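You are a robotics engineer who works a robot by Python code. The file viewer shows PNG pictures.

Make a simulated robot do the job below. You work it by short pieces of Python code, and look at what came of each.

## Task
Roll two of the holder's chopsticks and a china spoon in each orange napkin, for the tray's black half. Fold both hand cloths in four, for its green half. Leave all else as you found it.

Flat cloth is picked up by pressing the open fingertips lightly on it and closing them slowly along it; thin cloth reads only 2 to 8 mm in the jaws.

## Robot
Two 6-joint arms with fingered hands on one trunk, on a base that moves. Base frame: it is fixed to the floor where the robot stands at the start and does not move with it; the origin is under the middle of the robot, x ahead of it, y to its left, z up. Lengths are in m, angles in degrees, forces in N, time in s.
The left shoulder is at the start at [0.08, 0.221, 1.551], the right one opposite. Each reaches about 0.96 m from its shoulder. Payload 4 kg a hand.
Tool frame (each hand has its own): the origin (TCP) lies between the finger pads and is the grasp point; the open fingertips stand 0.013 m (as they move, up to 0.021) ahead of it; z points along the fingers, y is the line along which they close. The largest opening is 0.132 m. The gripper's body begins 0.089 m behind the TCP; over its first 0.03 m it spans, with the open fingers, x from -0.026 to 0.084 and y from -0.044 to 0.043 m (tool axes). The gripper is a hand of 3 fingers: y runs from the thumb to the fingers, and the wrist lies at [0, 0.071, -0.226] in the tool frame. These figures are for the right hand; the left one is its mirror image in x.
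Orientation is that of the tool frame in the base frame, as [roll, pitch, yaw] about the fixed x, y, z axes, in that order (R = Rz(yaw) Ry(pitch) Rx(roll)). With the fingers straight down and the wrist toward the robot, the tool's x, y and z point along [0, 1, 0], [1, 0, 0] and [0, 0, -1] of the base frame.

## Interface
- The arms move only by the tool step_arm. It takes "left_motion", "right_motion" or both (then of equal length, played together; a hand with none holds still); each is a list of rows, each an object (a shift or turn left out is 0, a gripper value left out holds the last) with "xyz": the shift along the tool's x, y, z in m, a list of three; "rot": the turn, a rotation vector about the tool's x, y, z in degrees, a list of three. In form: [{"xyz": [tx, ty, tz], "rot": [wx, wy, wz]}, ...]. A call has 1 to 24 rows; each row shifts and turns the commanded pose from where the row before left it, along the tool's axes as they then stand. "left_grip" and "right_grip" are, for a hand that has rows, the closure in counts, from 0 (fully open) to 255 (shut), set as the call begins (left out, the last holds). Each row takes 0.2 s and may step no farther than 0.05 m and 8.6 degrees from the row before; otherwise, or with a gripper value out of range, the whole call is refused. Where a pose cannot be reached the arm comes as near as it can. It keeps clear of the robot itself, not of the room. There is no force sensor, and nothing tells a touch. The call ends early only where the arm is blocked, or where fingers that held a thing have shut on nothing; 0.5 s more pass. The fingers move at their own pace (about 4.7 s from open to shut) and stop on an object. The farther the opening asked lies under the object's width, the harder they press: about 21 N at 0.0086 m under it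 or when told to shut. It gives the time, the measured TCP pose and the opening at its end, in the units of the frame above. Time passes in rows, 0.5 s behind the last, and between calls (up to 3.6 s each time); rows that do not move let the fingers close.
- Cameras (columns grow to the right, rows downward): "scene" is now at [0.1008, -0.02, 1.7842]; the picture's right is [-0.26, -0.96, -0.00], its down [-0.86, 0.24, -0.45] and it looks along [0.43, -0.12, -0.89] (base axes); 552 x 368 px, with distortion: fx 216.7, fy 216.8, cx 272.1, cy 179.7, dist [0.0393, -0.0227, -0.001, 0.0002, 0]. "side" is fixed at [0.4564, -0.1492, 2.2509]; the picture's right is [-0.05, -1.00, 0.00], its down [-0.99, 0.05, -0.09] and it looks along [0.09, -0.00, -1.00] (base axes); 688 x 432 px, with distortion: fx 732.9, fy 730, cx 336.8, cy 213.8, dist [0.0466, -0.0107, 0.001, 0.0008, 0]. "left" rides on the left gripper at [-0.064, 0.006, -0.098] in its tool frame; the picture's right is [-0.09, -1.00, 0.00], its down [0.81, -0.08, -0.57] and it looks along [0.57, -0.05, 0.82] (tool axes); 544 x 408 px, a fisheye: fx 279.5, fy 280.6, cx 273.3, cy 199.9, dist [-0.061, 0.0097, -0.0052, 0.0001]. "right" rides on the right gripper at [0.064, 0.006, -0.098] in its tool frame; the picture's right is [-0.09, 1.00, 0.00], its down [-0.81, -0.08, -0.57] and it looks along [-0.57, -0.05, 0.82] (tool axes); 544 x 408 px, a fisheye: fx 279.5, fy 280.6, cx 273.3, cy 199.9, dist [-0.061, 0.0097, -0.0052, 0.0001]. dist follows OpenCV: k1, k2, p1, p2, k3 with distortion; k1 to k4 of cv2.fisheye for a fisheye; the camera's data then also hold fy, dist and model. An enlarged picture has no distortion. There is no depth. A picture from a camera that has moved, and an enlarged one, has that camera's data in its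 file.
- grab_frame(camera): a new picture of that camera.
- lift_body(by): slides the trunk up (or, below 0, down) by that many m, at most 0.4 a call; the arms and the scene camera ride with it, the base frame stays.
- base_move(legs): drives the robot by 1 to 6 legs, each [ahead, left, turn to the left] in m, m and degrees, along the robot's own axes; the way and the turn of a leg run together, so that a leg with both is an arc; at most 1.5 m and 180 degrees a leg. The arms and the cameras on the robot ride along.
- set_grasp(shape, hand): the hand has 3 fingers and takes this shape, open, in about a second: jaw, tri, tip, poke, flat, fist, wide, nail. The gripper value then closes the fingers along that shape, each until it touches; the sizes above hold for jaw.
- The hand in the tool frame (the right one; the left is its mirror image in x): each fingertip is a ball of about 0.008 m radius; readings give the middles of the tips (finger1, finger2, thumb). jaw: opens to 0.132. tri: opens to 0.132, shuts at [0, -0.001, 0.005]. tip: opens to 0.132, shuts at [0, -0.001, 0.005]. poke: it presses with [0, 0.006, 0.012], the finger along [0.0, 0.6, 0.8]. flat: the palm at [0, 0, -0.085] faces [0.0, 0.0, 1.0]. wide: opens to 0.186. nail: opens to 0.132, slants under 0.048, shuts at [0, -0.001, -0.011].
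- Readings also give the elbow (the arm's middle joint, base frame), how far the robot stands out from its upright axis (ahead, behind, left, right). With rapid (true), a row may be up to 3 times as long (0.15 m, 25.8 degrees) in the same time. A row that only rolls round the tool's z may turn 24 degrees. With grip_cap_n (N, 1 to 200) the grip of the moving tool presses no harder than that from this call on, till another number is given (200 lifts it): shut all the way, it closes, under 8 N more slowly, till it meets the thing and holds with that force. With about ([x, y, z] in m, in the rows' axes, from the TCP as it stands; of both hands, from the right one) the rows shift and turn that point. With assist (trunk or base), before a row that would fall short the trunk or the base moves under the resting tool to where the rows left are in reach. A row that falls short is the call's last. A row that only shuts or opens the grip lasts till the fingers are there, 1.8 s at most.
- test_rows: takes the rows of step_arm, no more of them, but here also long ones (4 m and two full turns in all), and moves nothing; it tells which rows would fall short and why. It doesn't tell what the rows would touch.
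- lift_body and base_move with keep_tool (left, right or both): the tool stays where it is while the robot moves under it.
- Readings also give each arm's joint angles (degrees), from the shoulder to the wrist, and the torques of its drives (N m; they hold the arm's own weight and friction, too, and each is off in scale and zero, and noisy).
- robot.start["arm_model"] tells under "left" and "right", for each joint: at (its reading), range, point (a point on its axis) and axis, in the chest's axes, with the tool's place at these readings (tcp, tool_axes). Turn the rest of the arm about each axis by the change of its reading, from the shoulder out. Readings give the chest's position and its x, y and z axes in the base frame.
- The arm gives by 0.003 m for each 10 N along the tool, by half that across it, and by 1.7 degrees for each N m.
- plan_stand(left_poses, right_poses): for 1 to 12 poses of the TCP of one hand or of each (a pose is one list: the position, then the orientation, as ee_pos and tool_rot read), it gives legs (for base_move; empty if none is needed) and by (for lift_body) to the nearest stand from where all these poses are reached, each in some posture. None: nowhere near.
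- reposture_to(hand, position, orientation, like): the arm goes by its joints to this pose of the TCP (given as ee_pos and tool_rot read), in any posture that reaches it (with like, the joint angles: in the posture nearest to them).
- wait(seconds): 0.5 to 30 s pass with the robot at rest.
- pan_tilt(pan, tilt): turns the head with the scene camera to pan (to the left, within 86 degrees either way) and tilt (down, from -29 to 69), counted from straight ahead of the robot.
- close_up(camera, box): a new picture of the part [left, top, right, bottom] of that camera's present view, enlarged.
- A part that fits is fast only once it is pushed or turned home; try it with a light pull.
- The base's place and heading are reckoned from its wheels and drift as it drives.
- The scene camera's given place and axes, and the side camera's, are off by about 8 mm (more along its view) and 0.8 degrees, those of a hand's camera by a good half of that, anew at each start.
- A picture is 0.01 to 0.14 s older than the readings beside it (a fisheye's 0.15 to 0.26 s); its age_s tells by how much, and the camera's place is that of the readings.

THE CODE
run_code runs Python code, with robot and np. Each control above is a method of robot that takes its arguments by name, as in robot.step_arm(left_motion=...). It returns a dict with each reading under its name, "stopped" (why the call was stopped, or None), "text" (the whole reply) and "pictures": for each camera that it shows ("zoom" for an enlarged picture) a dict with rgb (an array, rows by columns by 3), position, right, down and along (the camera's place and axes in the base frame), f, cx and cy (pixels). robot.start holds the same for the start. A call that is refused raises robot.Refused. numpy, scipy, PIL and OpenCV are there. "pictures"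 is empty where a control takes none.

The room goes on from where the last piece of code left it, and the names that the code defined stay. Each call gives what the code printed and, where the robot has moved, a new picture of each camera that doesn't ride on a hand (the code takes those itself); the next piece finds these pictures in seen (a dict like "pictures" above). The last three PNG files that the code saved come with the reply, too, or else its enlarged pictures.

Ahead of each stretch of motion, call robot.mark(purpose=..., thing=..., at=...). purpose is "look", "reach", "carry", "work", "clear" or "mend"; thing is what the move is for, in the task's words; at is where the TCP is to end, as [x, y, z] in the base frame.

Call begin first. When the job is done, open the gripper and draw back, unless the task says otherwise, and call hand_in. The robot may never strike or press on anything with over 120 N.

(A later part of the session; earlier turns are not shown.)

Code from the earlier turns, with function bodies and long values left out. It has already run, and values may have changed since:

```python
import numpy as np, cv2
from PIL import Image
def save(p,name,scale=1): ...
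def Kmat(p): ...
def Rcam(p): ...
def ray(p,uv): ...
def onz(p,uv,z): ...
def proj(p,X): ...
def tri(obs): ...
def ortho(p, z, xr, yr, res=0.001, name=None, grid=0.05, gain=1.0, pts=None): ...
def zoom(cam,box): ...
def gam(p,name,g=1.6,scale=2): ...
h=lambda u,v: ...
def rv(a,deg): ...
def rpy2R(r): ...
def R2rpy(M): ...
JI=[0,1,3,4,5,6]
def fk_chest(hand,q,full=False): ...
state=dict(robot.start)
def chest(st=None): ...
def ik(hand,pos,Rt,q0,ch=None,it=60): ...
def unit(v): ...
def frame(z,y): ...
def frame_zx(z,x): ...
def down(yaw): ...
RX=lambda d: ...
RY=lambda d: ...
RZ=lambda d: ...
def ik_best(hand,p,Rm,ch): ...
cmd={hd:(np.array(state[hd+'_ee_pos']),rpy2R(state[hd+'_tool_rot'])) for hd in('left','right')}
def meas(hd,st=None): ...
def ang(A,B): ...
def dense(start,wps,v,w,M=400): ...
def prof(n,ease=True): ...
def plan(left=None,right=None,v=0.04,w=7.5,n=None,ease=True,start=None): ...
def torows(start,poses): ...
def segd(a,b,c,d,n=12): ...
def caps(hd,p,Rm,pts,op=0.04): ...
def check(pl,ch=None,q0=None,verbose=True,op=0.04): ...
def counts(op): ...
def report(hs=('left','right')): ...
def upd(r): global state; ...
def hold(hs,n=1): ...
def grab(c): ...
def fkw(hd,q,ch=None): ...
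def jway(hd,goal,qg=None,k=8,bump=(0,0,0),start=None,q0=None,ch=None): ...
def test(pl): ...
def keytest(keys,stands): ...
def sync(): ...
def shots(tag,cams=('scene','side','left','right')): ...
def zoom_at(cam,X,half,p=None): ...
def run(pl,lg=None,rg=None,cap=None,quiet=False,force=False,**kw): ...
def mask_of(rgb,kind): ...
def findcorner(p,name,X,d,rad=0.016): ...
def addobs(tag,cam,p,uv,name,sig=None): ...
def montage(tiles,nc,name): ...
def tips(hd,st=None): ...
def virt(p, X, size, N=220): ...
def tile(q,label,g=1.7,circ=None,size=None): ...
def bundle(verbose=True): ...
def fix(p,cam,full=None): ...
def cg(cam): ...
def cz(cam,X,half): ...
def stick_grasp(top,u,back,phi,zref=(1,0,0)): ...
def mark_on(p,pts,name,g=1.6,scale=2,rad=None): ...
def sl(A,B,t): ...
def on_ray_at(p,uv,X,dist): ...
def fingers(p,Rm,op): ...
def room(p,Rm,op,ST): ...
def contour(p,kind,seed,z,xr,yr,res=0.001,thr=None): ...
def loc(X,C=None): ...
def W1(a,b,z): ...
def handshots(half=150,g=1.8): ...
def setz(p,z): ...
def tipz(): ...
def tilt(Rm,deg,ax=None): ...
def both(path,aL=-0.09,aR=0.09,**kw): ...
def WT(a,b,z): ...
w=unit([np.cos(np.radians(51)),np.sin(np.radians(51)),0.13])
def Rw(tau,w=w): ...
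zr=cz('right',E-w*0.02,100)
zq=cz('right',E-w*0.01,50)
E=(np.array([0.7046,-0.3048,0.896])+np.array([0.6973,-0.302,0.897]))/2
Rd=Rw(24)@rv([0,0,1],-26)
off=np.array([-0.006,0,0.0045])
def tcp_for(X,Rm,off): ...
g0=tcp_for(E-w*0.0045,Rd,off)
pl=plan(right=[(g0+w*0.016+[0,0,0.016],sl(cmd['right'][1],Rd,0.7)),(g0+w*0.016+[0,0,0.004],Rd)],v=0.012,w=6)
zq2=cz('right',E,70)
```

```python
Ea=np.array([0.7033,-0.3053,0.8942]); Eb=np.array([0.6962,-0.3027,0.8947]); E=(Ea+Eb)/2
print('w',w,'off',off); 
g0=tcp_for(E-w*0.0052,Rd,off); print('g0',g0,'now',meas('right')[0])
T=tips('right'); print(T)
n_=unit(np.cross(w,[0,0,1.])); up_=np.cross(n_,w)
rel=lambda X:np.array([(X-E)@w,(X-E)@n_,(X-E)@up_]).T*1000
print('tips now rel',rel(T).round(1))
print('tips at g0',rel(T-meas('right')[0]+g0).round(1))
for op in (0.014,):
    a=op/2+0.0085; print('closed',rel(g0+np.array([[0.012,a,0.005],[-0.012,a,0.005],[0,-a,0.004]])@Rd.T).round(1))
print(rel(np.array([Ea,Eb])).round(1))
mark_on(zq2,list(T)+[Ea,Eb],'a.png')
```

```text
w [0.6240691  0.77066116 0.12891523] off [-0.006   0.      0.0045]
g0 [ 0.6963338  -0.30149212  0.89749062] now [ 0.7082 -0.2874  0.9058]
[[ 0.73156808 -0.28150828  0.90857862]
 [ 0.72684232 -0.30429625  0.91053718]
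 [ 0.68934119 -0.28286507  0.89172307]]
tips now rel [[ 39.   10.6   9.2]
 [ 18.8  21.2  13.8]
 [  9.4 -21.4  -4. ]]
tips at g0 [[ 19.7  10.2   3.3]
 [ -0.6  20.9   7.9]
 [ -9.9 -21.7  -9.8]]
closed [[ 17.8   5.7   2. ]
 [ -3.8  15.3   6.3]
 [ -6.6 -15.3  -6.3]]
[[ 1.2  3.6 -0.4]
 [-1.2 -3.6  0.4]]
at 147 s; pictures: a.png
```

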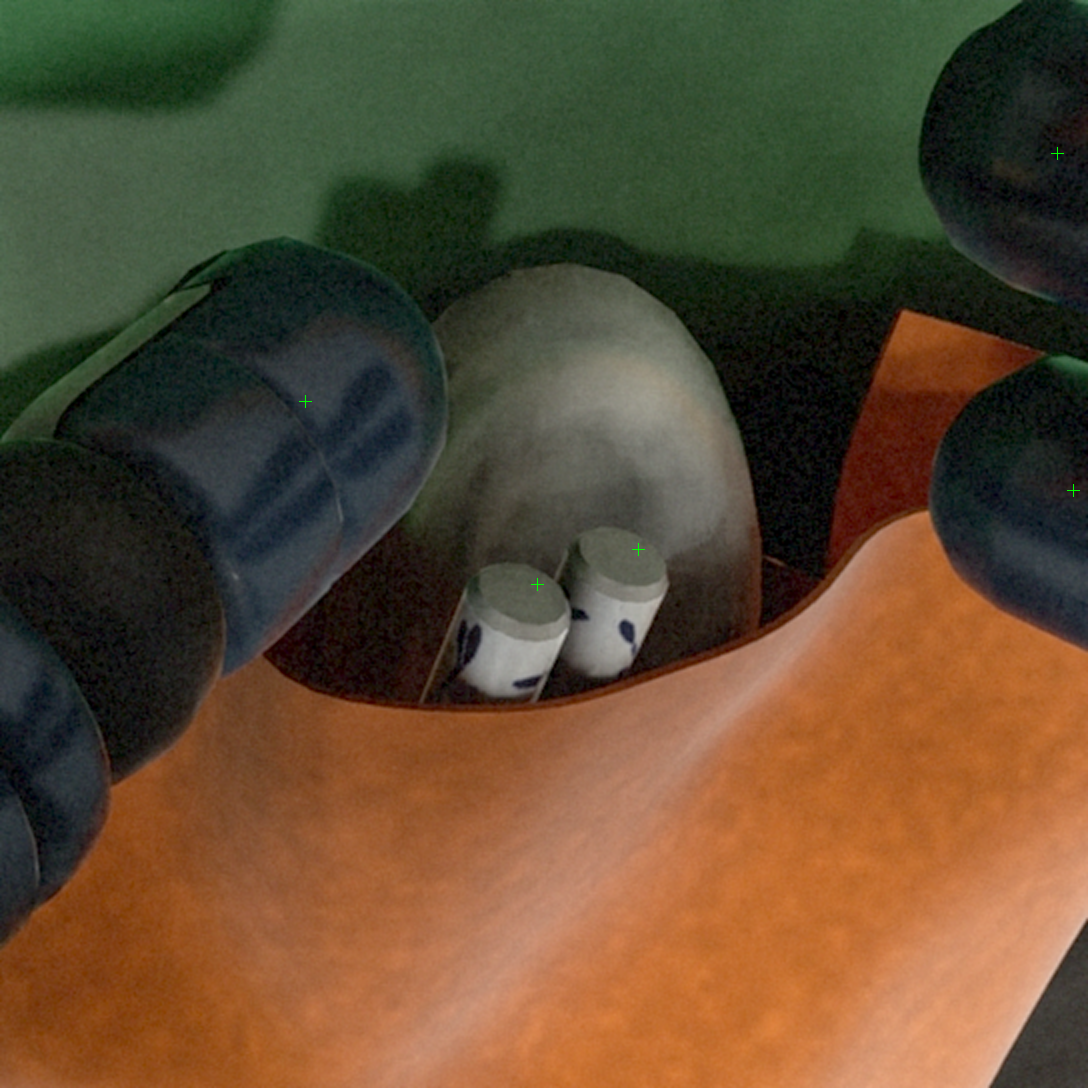

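```python
q0=np.array(state['right_joint angles'],float)
for dz in (0,0.05,0.1):
  ch=chest(); ch=(ch[0]+np.array([0,0,dz]),)+tuple(ch[1:])
  for tau in (0,6,12,18,24):
    row=[]
    for psi in (-30,-15,0,15,30):
        Rm=rv(n_,psi)@Rw(tau)@rv([0,0,1],-24)
        p=tcp_for(E-w*0.005,Rm,off)
        q,ep,er,pts=ik('right',p,Rm,q0,ch); q2,ep2,er2,_=ik('right',p+w*0.05,Rm,q,ch)
        row.append('%s q6 %4.0f/%4.0f'%('ok ' if max(ep,ep2)<0.001 and max(er,er2)<0.5 else 'NO ',q[JI][4],q2[JI][4]))
    print(dz,tau,row)
```

```text
0 0 ['NO  q6 -115/-115', 'NO  q6 -115/-115', 'NO  q6 -110/-114', 'NO  q6 -108/ -96', 'ok  q6 -107/ -99']
0 6 ['NO  q6 -115/-115', 'NO  q6 -115/-115', 'NO  q6 -110/ -96', 'ok  q6 -111/-106', 'ok  q6 -107/-104']
0 12 ['NO  q6 -115/-115', 'NO  q6 -105/-111', 'ok  q6 -111/-106', 'ok  q6 -109/-106', 'ok  q6 -105/-102']
0 18 ['NO  q6 -113/-115', 'NO  q6 -110/ -98', 'ok  q6 -110/-107', 'ok  q6 -107/-104', 'ok  q6 -102/ -99']
0 24 ['NO  q6 -104/-111', 'ok  q6 -109/-104', 'ok  q6 -107/-105', 'ok  q6 -103/-101', 'ok  q6  -97/ -95']
0.05 0 ['NO  q6 -115/-115', 'NO  q6 -115/-115', 'NO  q6 -109/-110', 'NO  q6 -104/-104', 'NO  q6 -101/-100']
0.05 6 ['NO  q6 -115/-115', 'NO  q6 -111/-112', 'NO  q6 -104/-105', 'NO  q6  -96/ -97', 'NO  q6  -94/ -85']
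0.05 12 ['NO  q6 -114/-115', 'NO  q6 -105/-107', 'NO  q6  -98/ -95', 'ok  q6  -99/ -94', 'ok  q6  -96/ -92']
0.05 18 ['NO  q6 -110/-112', 'NO  q6  -95/-102', 'ok  q6  -99/ -94', 'ok  q6  -97/ -94', 'ok  q6  -93/ -90']
0.05 24 ['NO  q6 -105/-107', 'NO  q6  -97/ -86', 'ok  q6  -98/ -94', 'ok  q6  -94/ -91', 'ok  q6  -89/ -86']
0.1 0 ['NO  q6 -115/-115', 'NO  q6 -113/-114', 'NO  q6 -106/-107', 'NO  q6 -101/-101', 'NO  q6  -98/ -97']
0.1 6 ['NO  q6 -115/-115', 'NO  q6 -107/-109', 'NO  q6 -100/-101', 'NO  q6  -94/ -94', 'NO  q6  -91/ -91']
0.1 12 ['NO  q6 -111/-113', 'NO  q6 -102/-103', 'NO  q6  -94/ -95', 'NO  q6  -78/ -77', 'NO  q6  -75/ -85']
0.1 18 ['NO  q6 -106/-108', 'NO  q6  -97/ -98', 'NO  q6  -78/ -80', 'ok  q6  -85/ -77', 'ok  q6  -81/ -77']
0.1 24 ['NO  q6 -102/-104', 'NO  q6  -91/ -93', 'NO  q6  -85/ -72', 'ok  q6  -83/ -80', 'ok  q6  -79/ -76']
at 147 s; pictures: none, as the robot has not moved
```

```python
Rd2=rv(n_,18)@Rw(6)@rv([0,0,1],-23)
E=(Ea+Eb)/2+n_*(-0.0005)
g0=tcp_for(E-w*0.0055+up_*0.0005,Rd2,off)
for op in (0.0276,0.0135):
    a=op/2+0.0085; print(op,rel(g0+np.array([[0.012,a,0.005],[-0.012,a,0.005],[0,-a,0.004]])@Rd2.T).round(1).tolist())
sync()
pl=plan(right=[(g0+w*0.014+up_*0.001,Rd2),(g0,Rd2)],v=0.008,w=6)
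check(pl,op=0.028)
robot.mark(purpose='mend',thing='two chopsticks in the loosened napkin',at=g0.tolist())
run(pl)
z1=cz('right',E,50); gam(z1,'a.png'); print(rel(tips('right')).round(1))
```

```text
0.0276 [[18.3, 13.5, 9.2], [-3.1, 22.8, 3.3], [-7.9, -22.8, -2.3]]
0.0135 [[15.9, 7.0, 7.7], [-5.5, 16.3, 1.8], [-5.5, -16.3, -0.8]]
right 8 rows; ik err 0.0000 0.0 qmin [   9.   32.   45.    1. -110.   -7.] qmax [  19.   39.   60.   18. -108.    7.] end [  19.   38.   46.   18. -110.   -7.] dq 6.0
   near: {}
right at [ 0.696  -0.304   0.8996] err mm [ 0.3 -0.3 -0.8] deg 0.35 open 0.0276 q [  19.   36.   49.   18. -111.   -7.] tau [-0.96 28.16  9.84  0.35 -0.81 -0.08]
t 148.5 chest [0.0438, 0.0288, 1.4666] stopped None
[[ 17.5  12.3   7.4]
 [ -2.6  22.9   1.9]
 [ -8.2 -23.5  -4. ]]
at 149 s; pictures: scene, side, a.png
```

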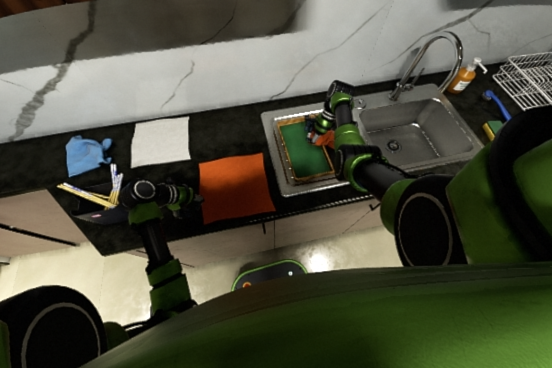

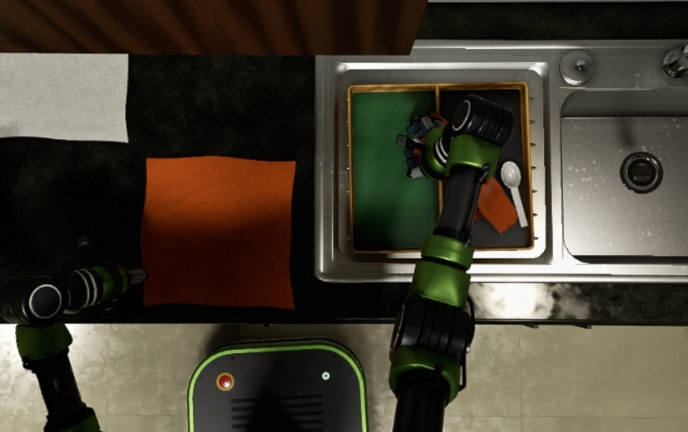

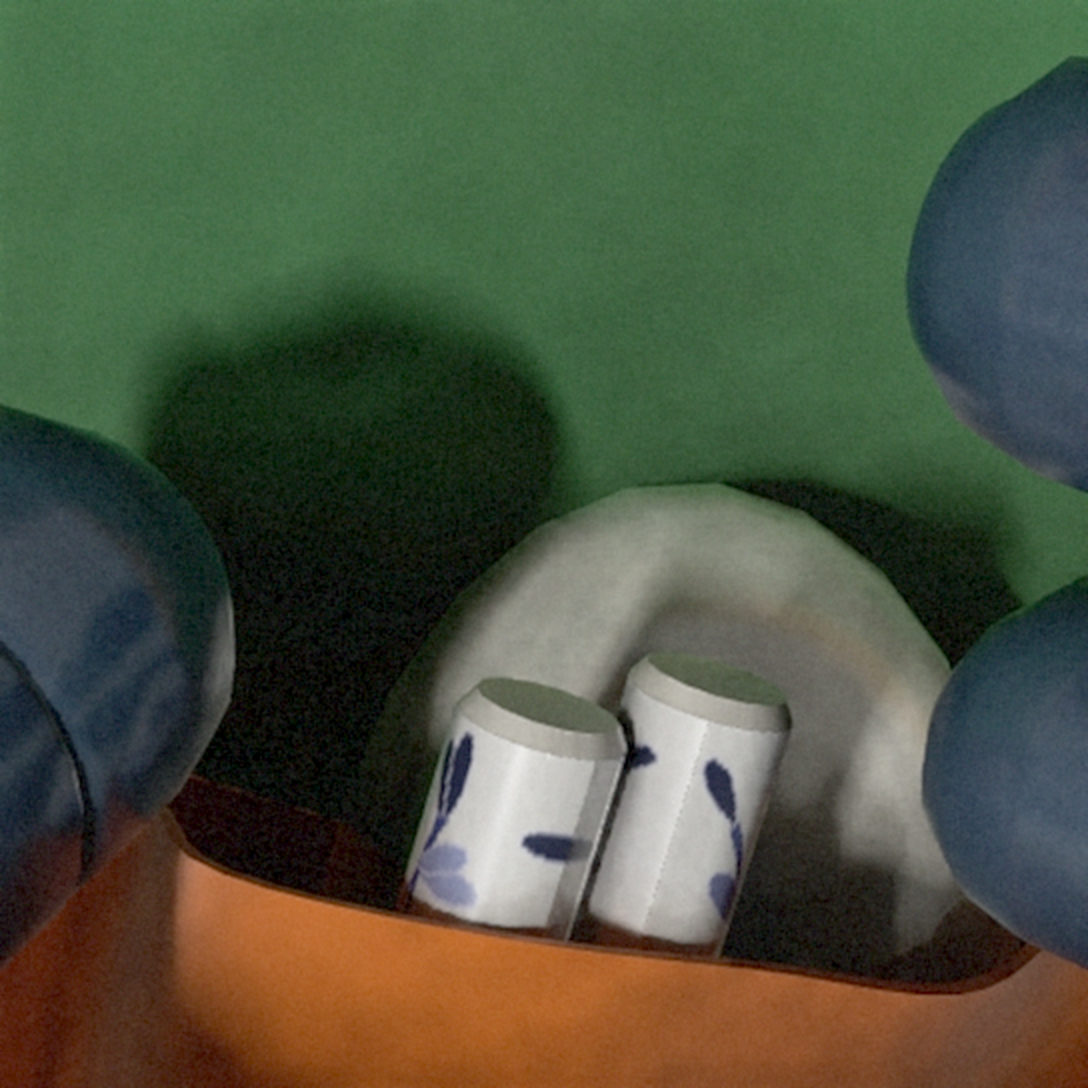

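```python
for nm,obs in dict(a=[(zq,h(628,508)),(zq2,h(620,560)),(z1,h(712,682))],b=[(zq,h(490,597)),(zq2,h(522,594)),(z1,h(545,705))]).items():
    for idx in ([0,1,2],[0,2],[1,2]):
        X,r=tri([obs[i] for i in idx]); print(nm,idx,rel(X).round(1),r)
print(rel(z1['position']).round(),rel(zq['position']).round(),rel(zq2['position']).round())
for p,(ua,ub) in ((zq,((628,508),(490,597))),(zq2,((620,560),(522,594))),(z1,((712,682),(545,705)))):
    print(p['f'])
# depth from apparent width
for nm,p,u0,u1 in (('zq',zq,(550,535),(706,525)),('z1',z1,(622,697),(792,720)),('zq2',zq2,(568,560),(668,580))):
    a_=np.arccos(ray(p,h(*u0))[0]@ray(p,h(*u1))[0]); print(nm,'dist for 7.2mm',0.0072/a_,'dist to E',np.linalg.norm(p['position']-Ea))
z2=cz('right',E,90); mark_on(z2,list(tips('right'))+[Ea,Eb],'b.png')
s=cz('scene',E,25); gam(s,'c.png')
```

```text
a [0, 1, 2] [-2.4  6.2 -4.5] [0.0027, 0.0009, 0.0018]
a [0, 2] [-12.5  18.1 -36.4] [0.0002, 0.0002]
a [1, 2] [-4.1  6.4 -4.9] [0.0004, 0.0004]
b [0, 1, 2] [-4.6 -1.3 -3.4] [0.0025, 0.0008, 0.0018]
b [0, 2] [-15.    8.2 -33.9] [0.0001, 0.0001]
b [1, 2] [-6.3 -1.  -3.9] [0.0004, 0.0004]
[ 26. -38. 114.] [ 50. -39. 118.] [ 78. -69.  87.]
1423.2
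1033.9
1478.9
zq dist for 7.2mm 0.13498164895310014 dist to E 0.13547117056489322
z1 dist for 7.2mm 0.1248235389952775 dist to E 0.12417932580036284
zq2 dist for 7.2mm 0.1462634083736458 dist to E 0.13718241722399196
at 149 s; pictures: b.png, c.png
```

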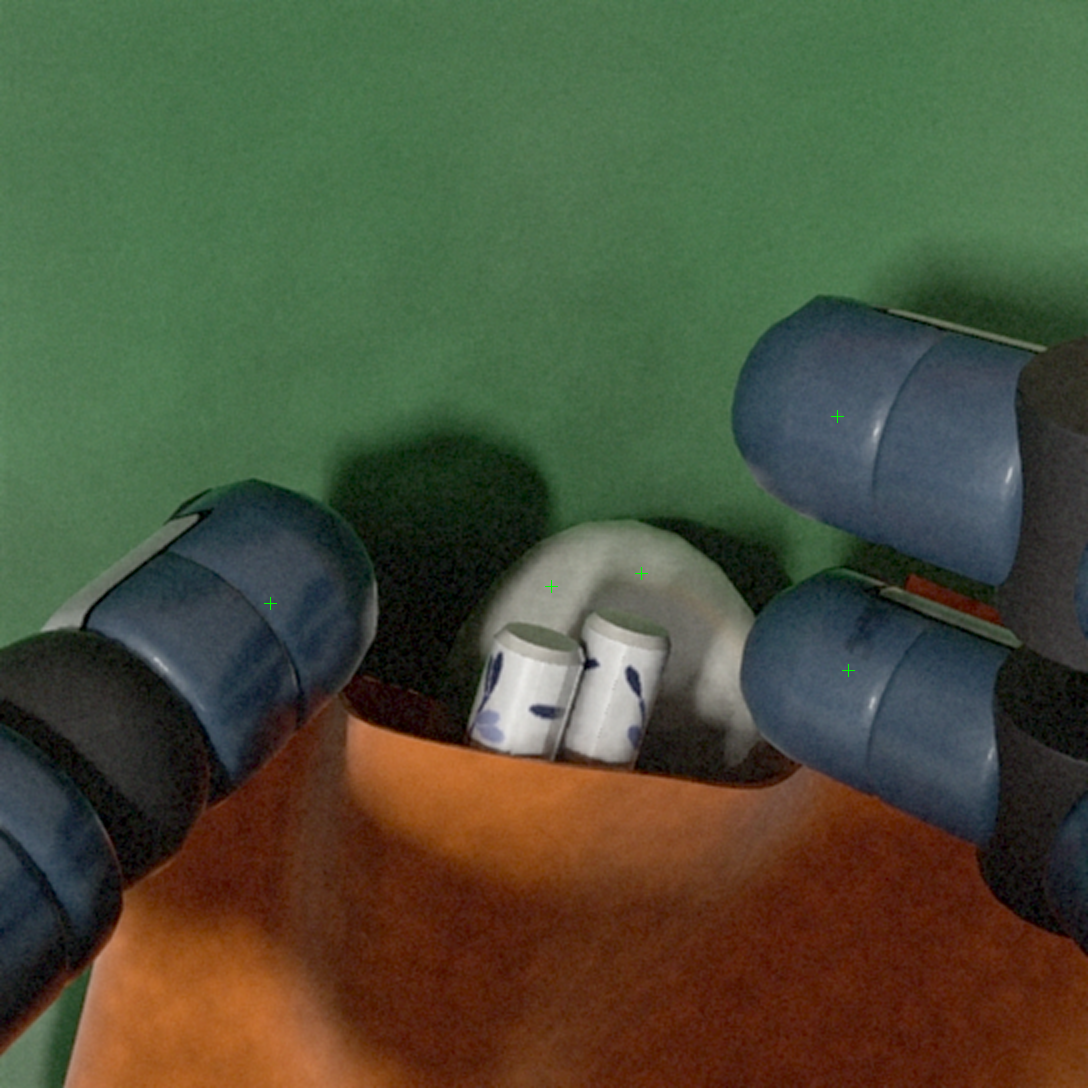

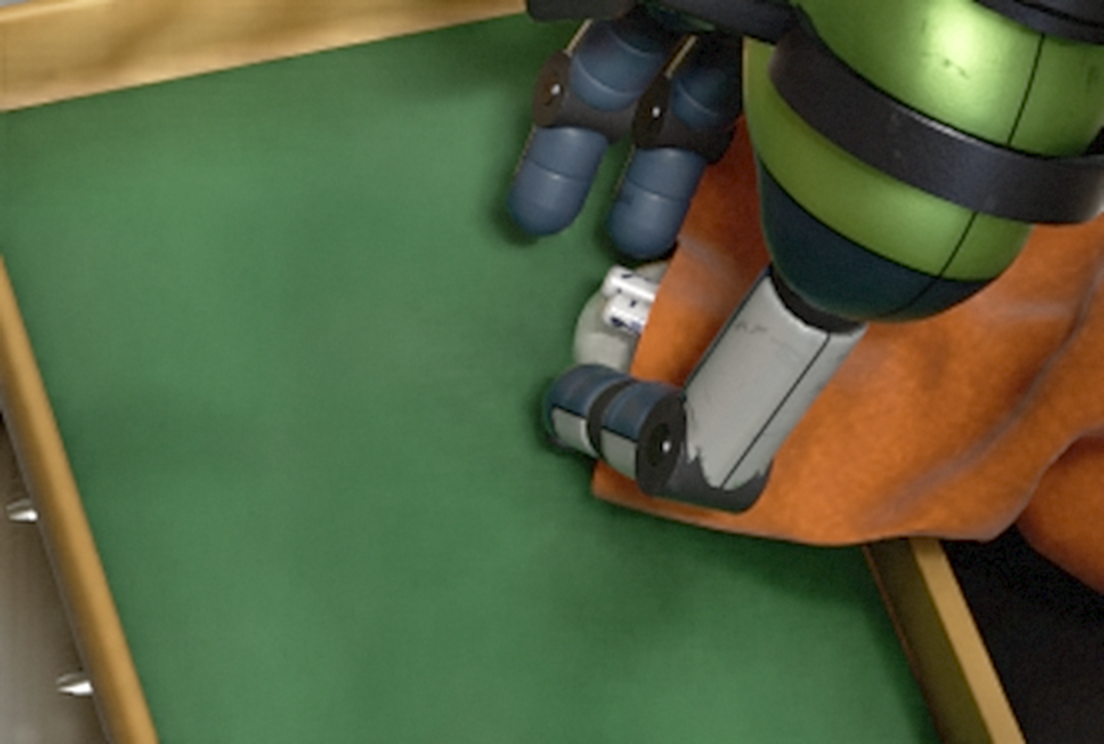

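```python
T=tips('right'); pr=proj(s,T); ob=np.array([h(543,202),h(641,226),h(583,394)]); print(pr*2,(ob-pr)*2)
d=(ob-pr)[:2].mean(0)
for nm,u1,u2 in (('a',(712,682),(610,281)),('b',(545,705),(609,312))):
    X,r=tri([(z1,h(*u1)),(s,np.array(h(*u2))-d)]); print(nm,rel(X).round(1),r,X)
print(rel(s['position']).round())
```

```text
[[540.29377008 208.7372735 ]
 [639.51754051 225.56733917]
 [582.98097477 417.79365833]] [[  2.20622992  -7.2372735 ]
 [  0.98245949  -0.06733917]
 [ -0.48097477 -24.29365833]]
a [-1.5  1.9  6.5] [0.0002, 0.0002] [ 0.69936345 -0.30666105  0.90069411]
b [-4.  -4.2  5. ] [0.0, 0.0] [ 0.69320083 -0.30468509  0.89885025]
[  -5. -644.  800.]
at 149 s; pictures: none, as the robot has not moved
```

```python
def circles(p,pts,rad,name,g=1.6,scale=2,sh=(0,0),extra=()):
    im=(255*(p['rgb']/255.)**(1/g)).astype(np.uint8); im=cv2.resize(im,None,fx=scale,fy=scale,interpolation=cv2.INTER_CUBIC)
    for X,r in [(X,rad) for X in pts]+list(extra):
        uv=(proj(p,X)[0]+sh)*scale+(scale-1)/2; a=unit(X-p['position']); e=unit(np.cross(a,p['down'])); rr=np.linalg.norm(proj(p,X+e*r)[0]-proj(p,X)[0])*scale
        cv2.circle(im,(int(round(uv[0]*16)),int(round(uv[1]*16))),int(round(rr*16)),(0,255,0),1,cv2.LINE_AA,4)
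    Image.fromarray(im).save(name)
s2=cz('scene',E,14); circles(s2,T,0.008,'a.png',g=2)
circles(z2,T,0.008,'b.png')
sd=cz('side',E,40); circles(sd,T,0.008,'c.png',g=2)
```

```text
at 149 s; pictures: a.png, b.png, c.png
```

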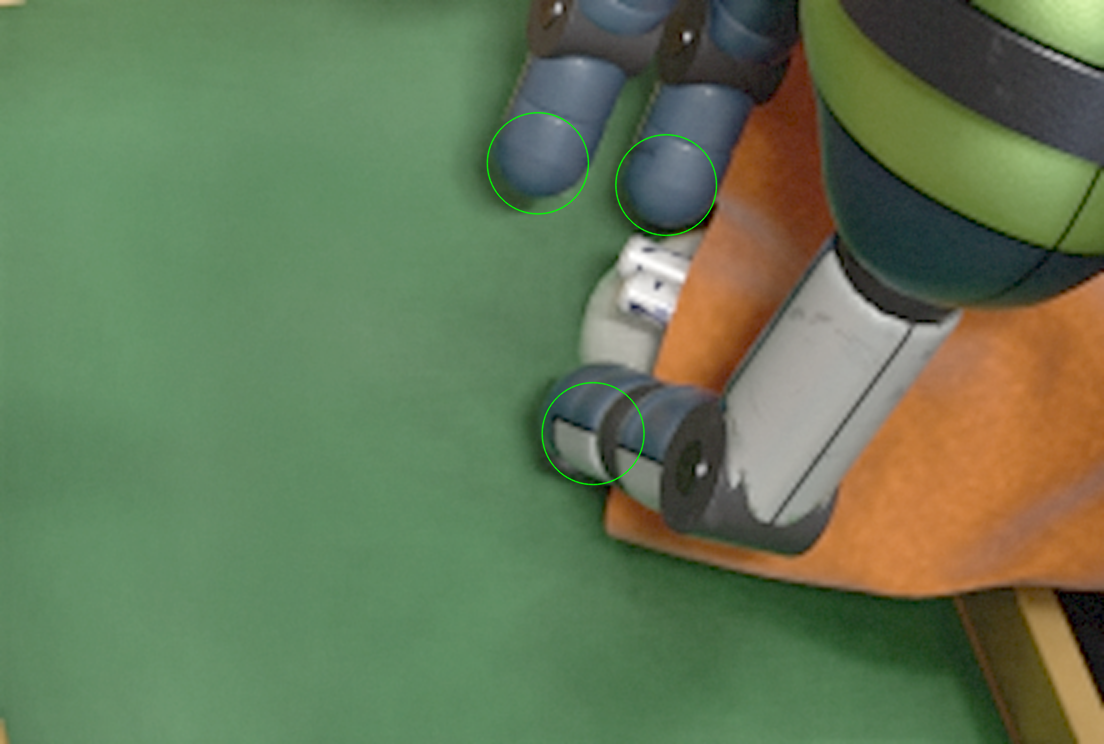

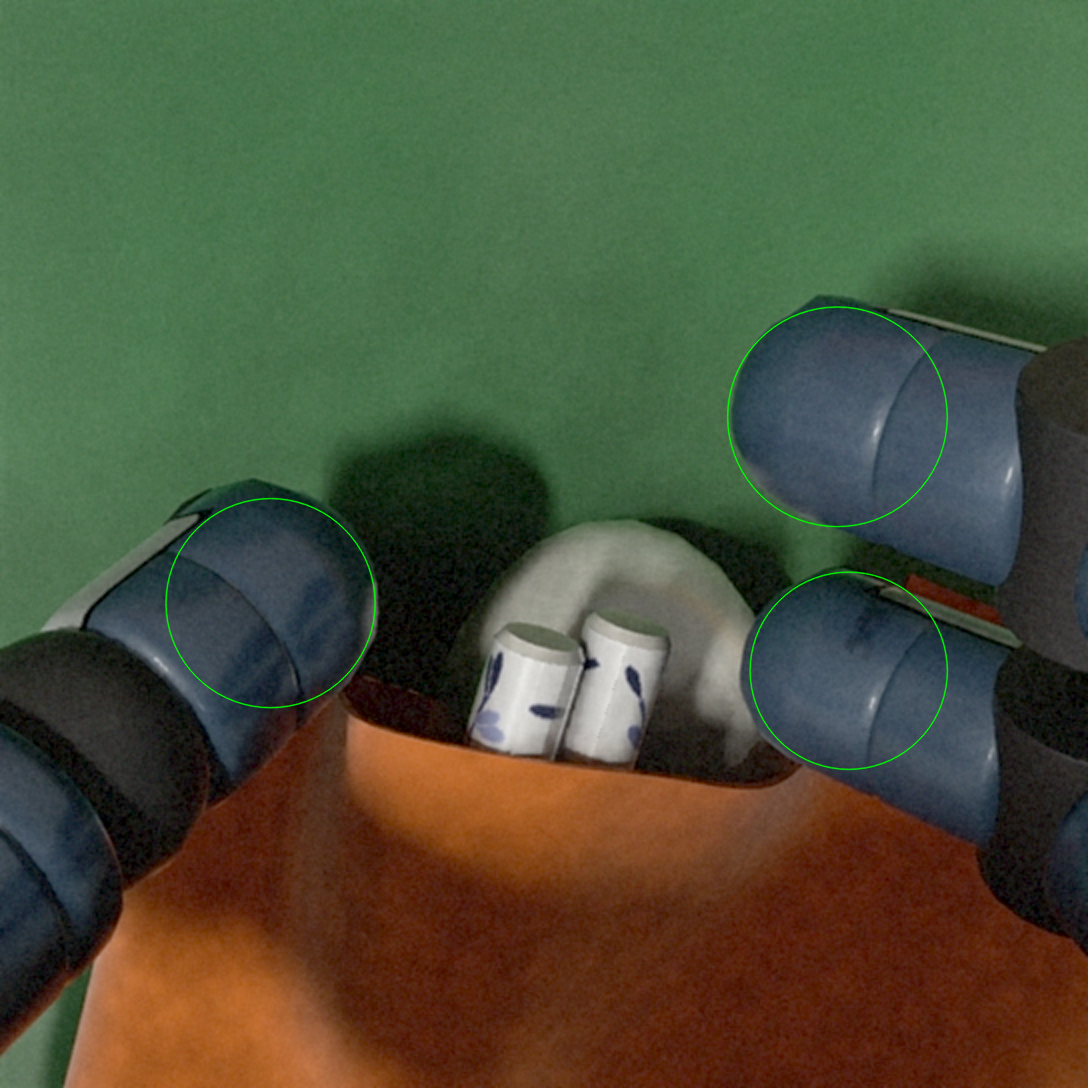

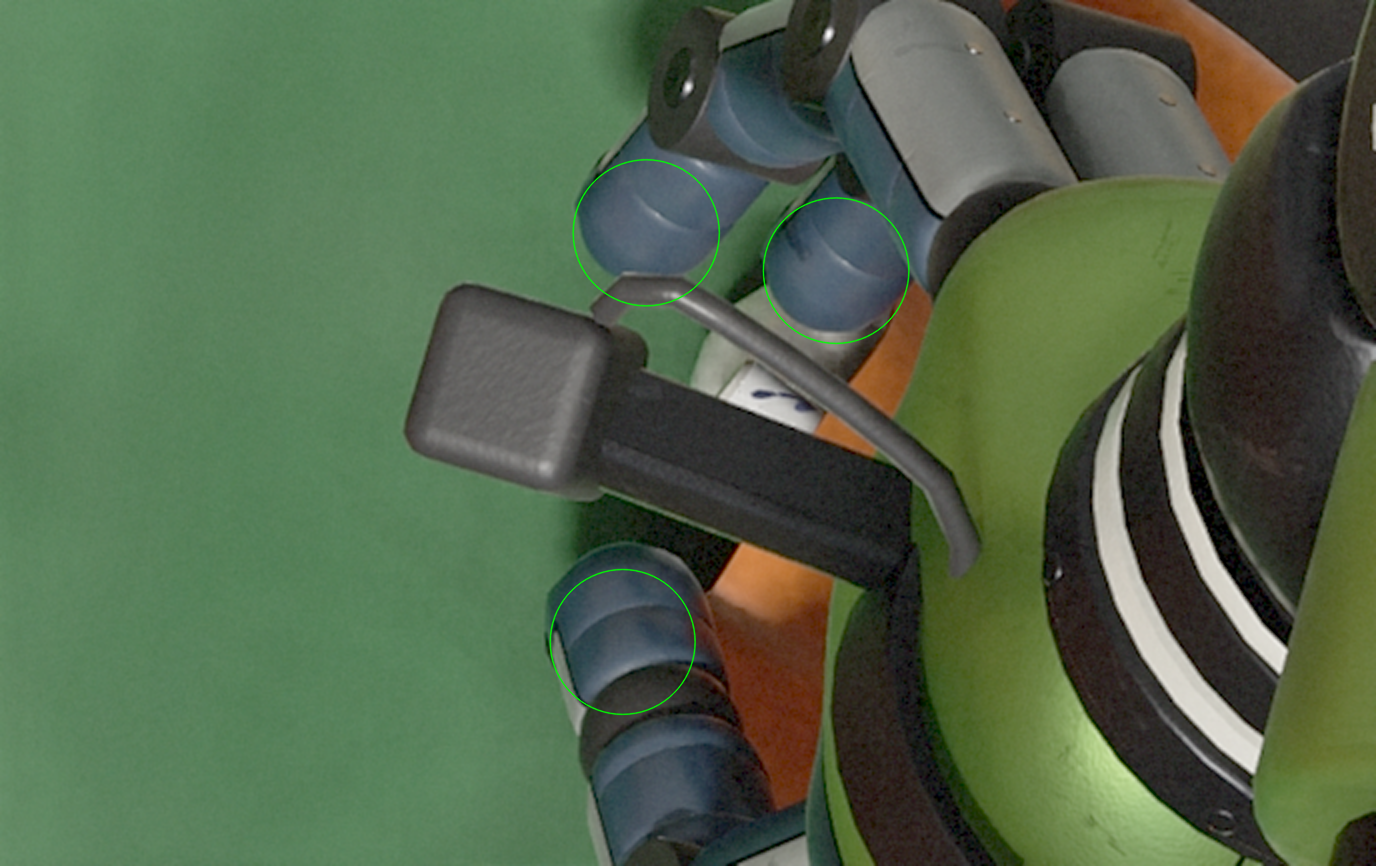

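```python
d=np.array([0.5,-4.3])
Xs=[]
for nm,u1,u2 in (('a',(712,682),(610,281)),('b',(545,705),(609,312))):
    X,r=tri([(z1,h(*u1)),(s,np.array(h(*u2))-d)]); print(nm,rel(X).round(1),r,X); Xs.append(X)
En=np.mean(Xs,0)
g1=tcp_for(En-w*0.0052,Rd2,off)-(meas('right')[0]-cmd['right'][0])
print(g1-g0)
run(plan(right=[(g1,Rd2)],n=2),quiet=True)
z3=cz('right',En,70); gam(z3,'b.png')
run(hold(['right'],4),rg=255,cap=6)
z4=cz('right',En,70); gam(z4,'a.png')
```

```text
a [-2.1  2.7  4.1] [0.0001, 0.0001] [ 0.69986533 -0.30739511  0.89828232]
b [-4.6 -3.5  2.8] [0.0001, 0.0001] [ 0.6935293  -0.30531205  0.89665597]
[-0.00272796 -0.00213114  0.00338956]
right at [ 0.6931 -0.3059  0.9039] err mm [ 0.1 -0.   0.1] deg 0.41 open 0.0 q [  19.   36.   51.   18. -112.   -7.] tau [-1.53 28.56  9.55  0.31 -0.75  0.06]
t 152.0 chest [0.0437, 0.0289, 1.4666] stopped None
at 152 s; pictures: scene, side, b.png, a.png
```

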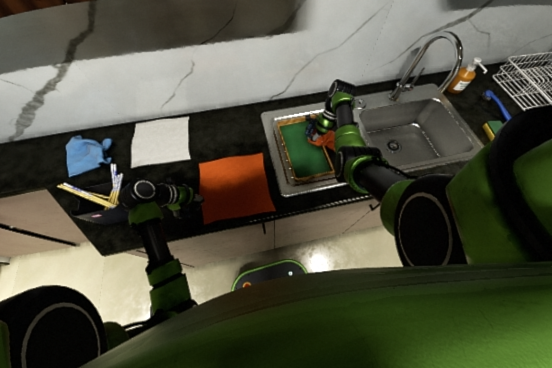

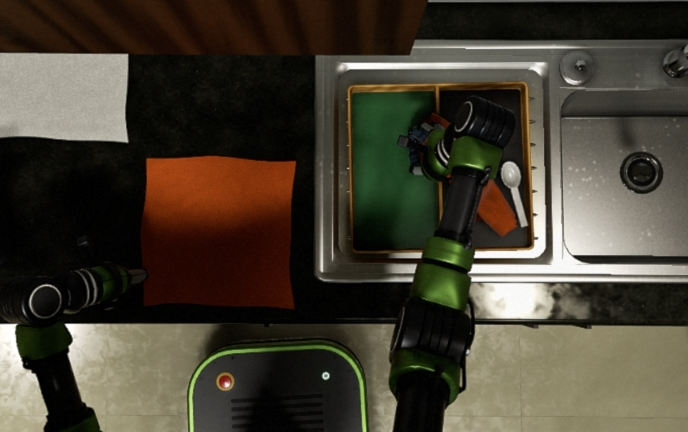

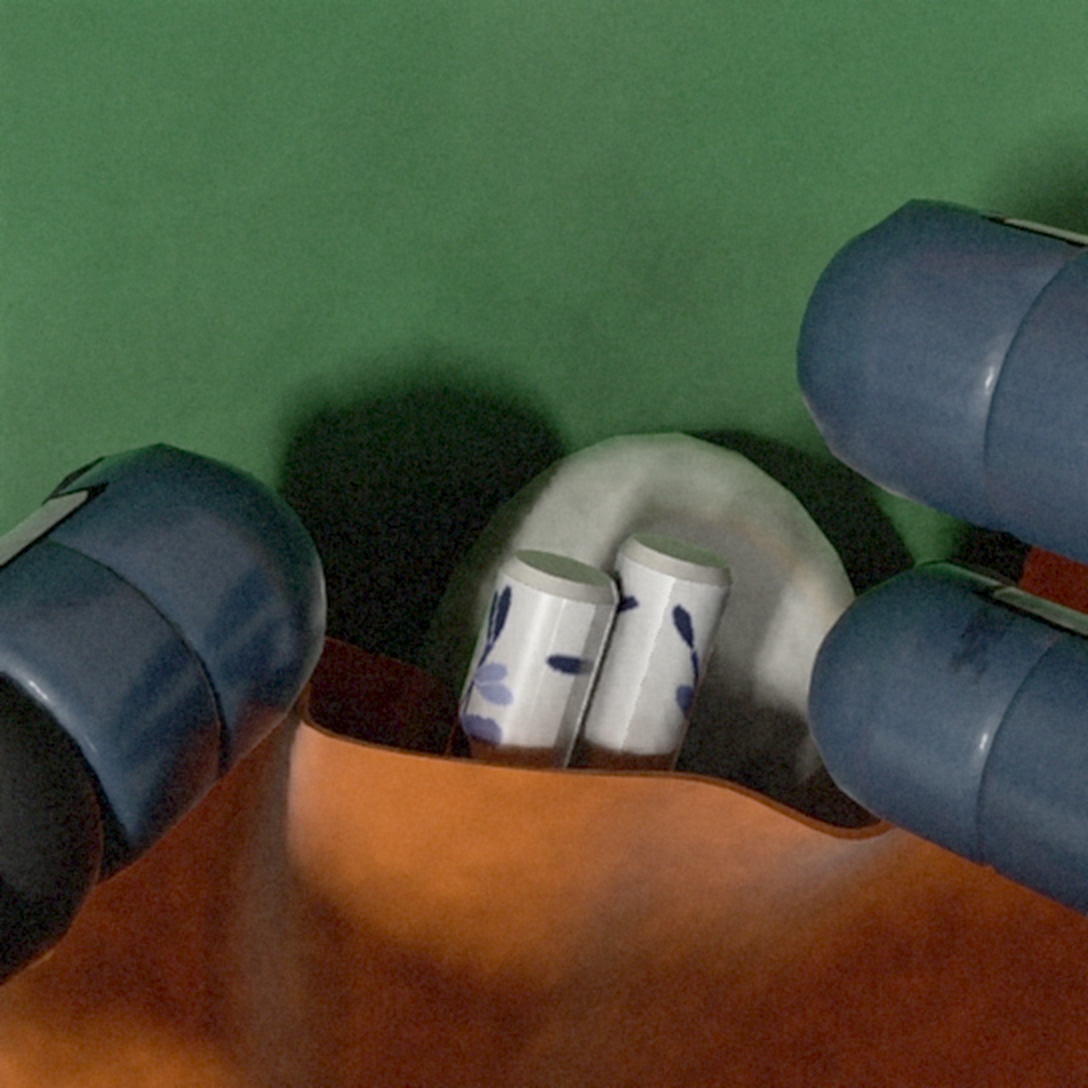

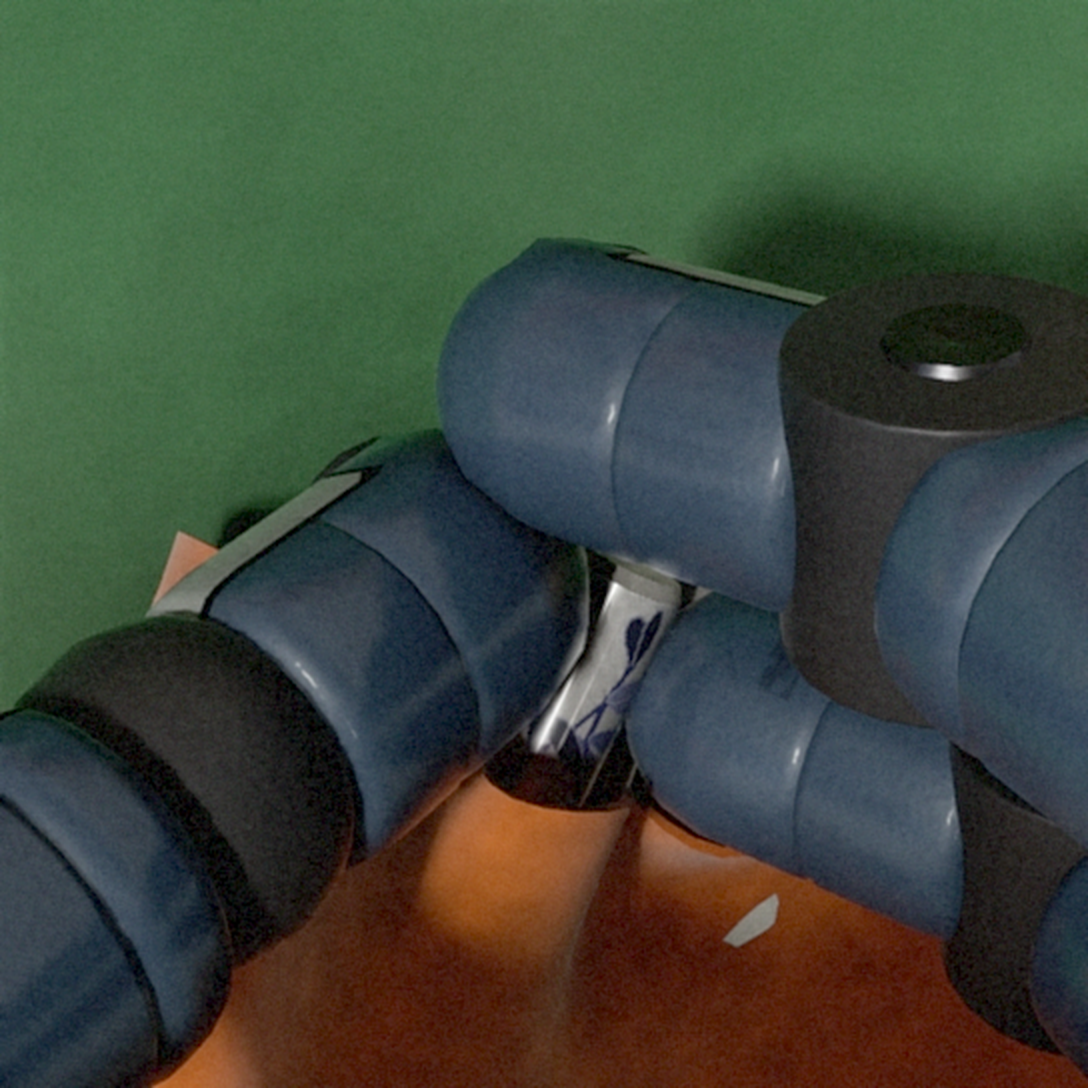

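```python
s3=cz('scene',E,14); gam(s3,'c.png',g=2)
run(hold(['right'],3),rg=counts(0.028),cap=10)
z5=cz('right',En,70); gam(z5,'a.png')
s4=cz('scene',E,14); gam(s4,'b.png',g=2)
```

```text
right at [ 0.6932 -0.306   0.9038] err mm [ 0.2 -0.1 -0. ] deg 0.41 open 0.0273 q [  19.   36.   51.   18. -112.   -7.] tau [-1.400e+00  2.869e+01  1.006e+01  3.700e-01 -7.900e-01 -1.000e-02]
t 153.4 chest [0.0438, 0.0288, 1.4666] stopped None
at 153 s; pictures: scene, side, c.png, a.png, b.png
```

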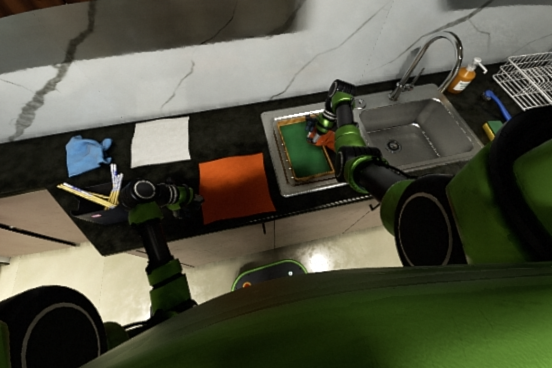

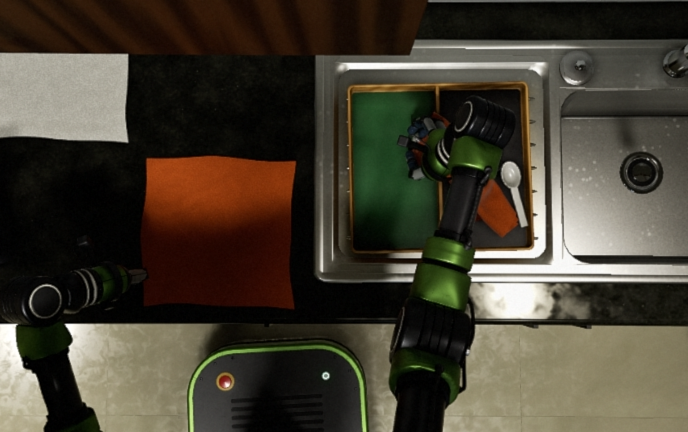

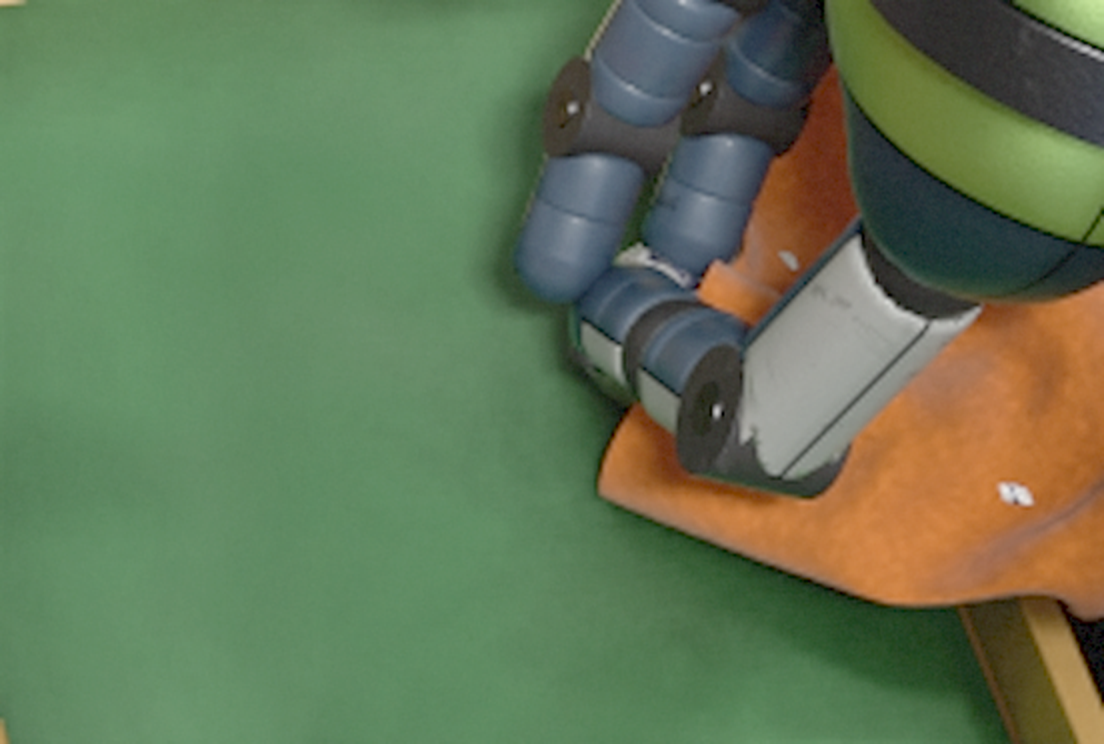

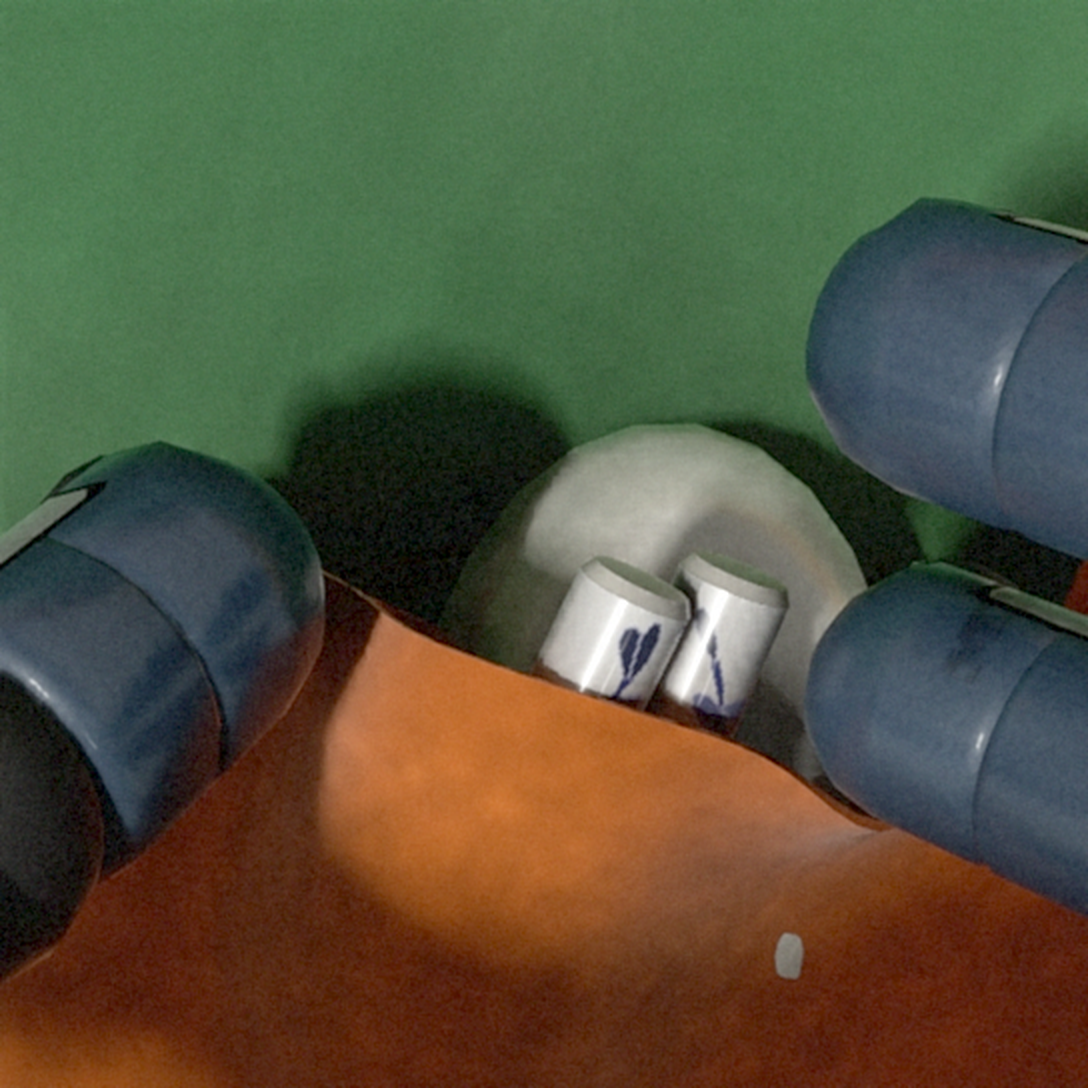

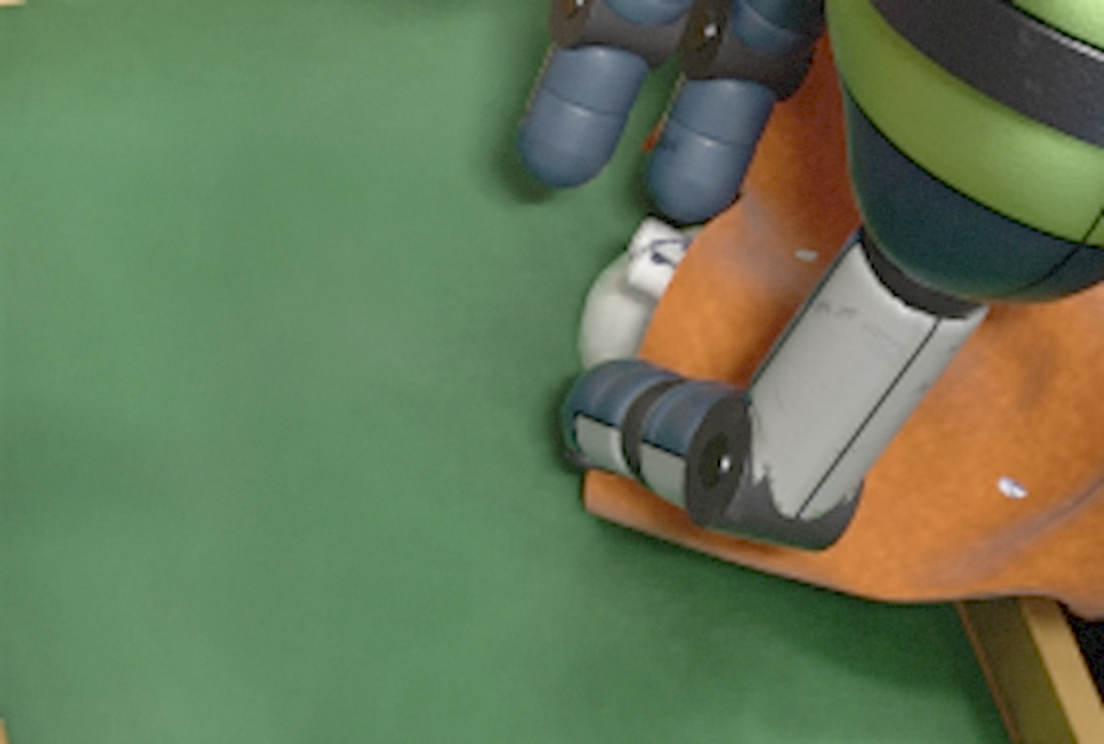

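```python
def tips_nom(hd,op=None):
    p,Rm=meas(hd); a=(state[hd+'_opening'] if op is None else op)/2+0.0085
    return p+np.array([[0.012,a,0.005],[-0.012,a,0.005],[0,-a,0.004]])@Rm.T
print(state['right_fingertips'])
T=tips_nom('right'); print(rel(T).round(1)); print(rel(tips('right')).round(1))
circles(z5,T,0.008,'a.png'); 
s5=cz('scene',En,10); print(s5['rgb'].shape,s5['f']); circles(s5,T,0.008,'b.png',g=1.3)
sd=cz('side',En,30); circles(sd,T,0.008,'c.png',g=1.6)
```

```text
[[0.0116, 0.0222, 0.0049], [-0.0128, 0.0223, 0.0052], [0.0004, -0.0235, 0.0045]]
[[ 15.4  12.7  12.9]
 [ -5.9  22.2   7.1]
 [-10.9 -23.1   1.5]]
[[ 15.1  12.9  12.9]
 [ -6.5  22.6   6.8]
 [-10.9 -24.5   0.8]]
(372, 552, 3) 3102.3
at 153 s; pictures: a.png, b.png, c.png
```

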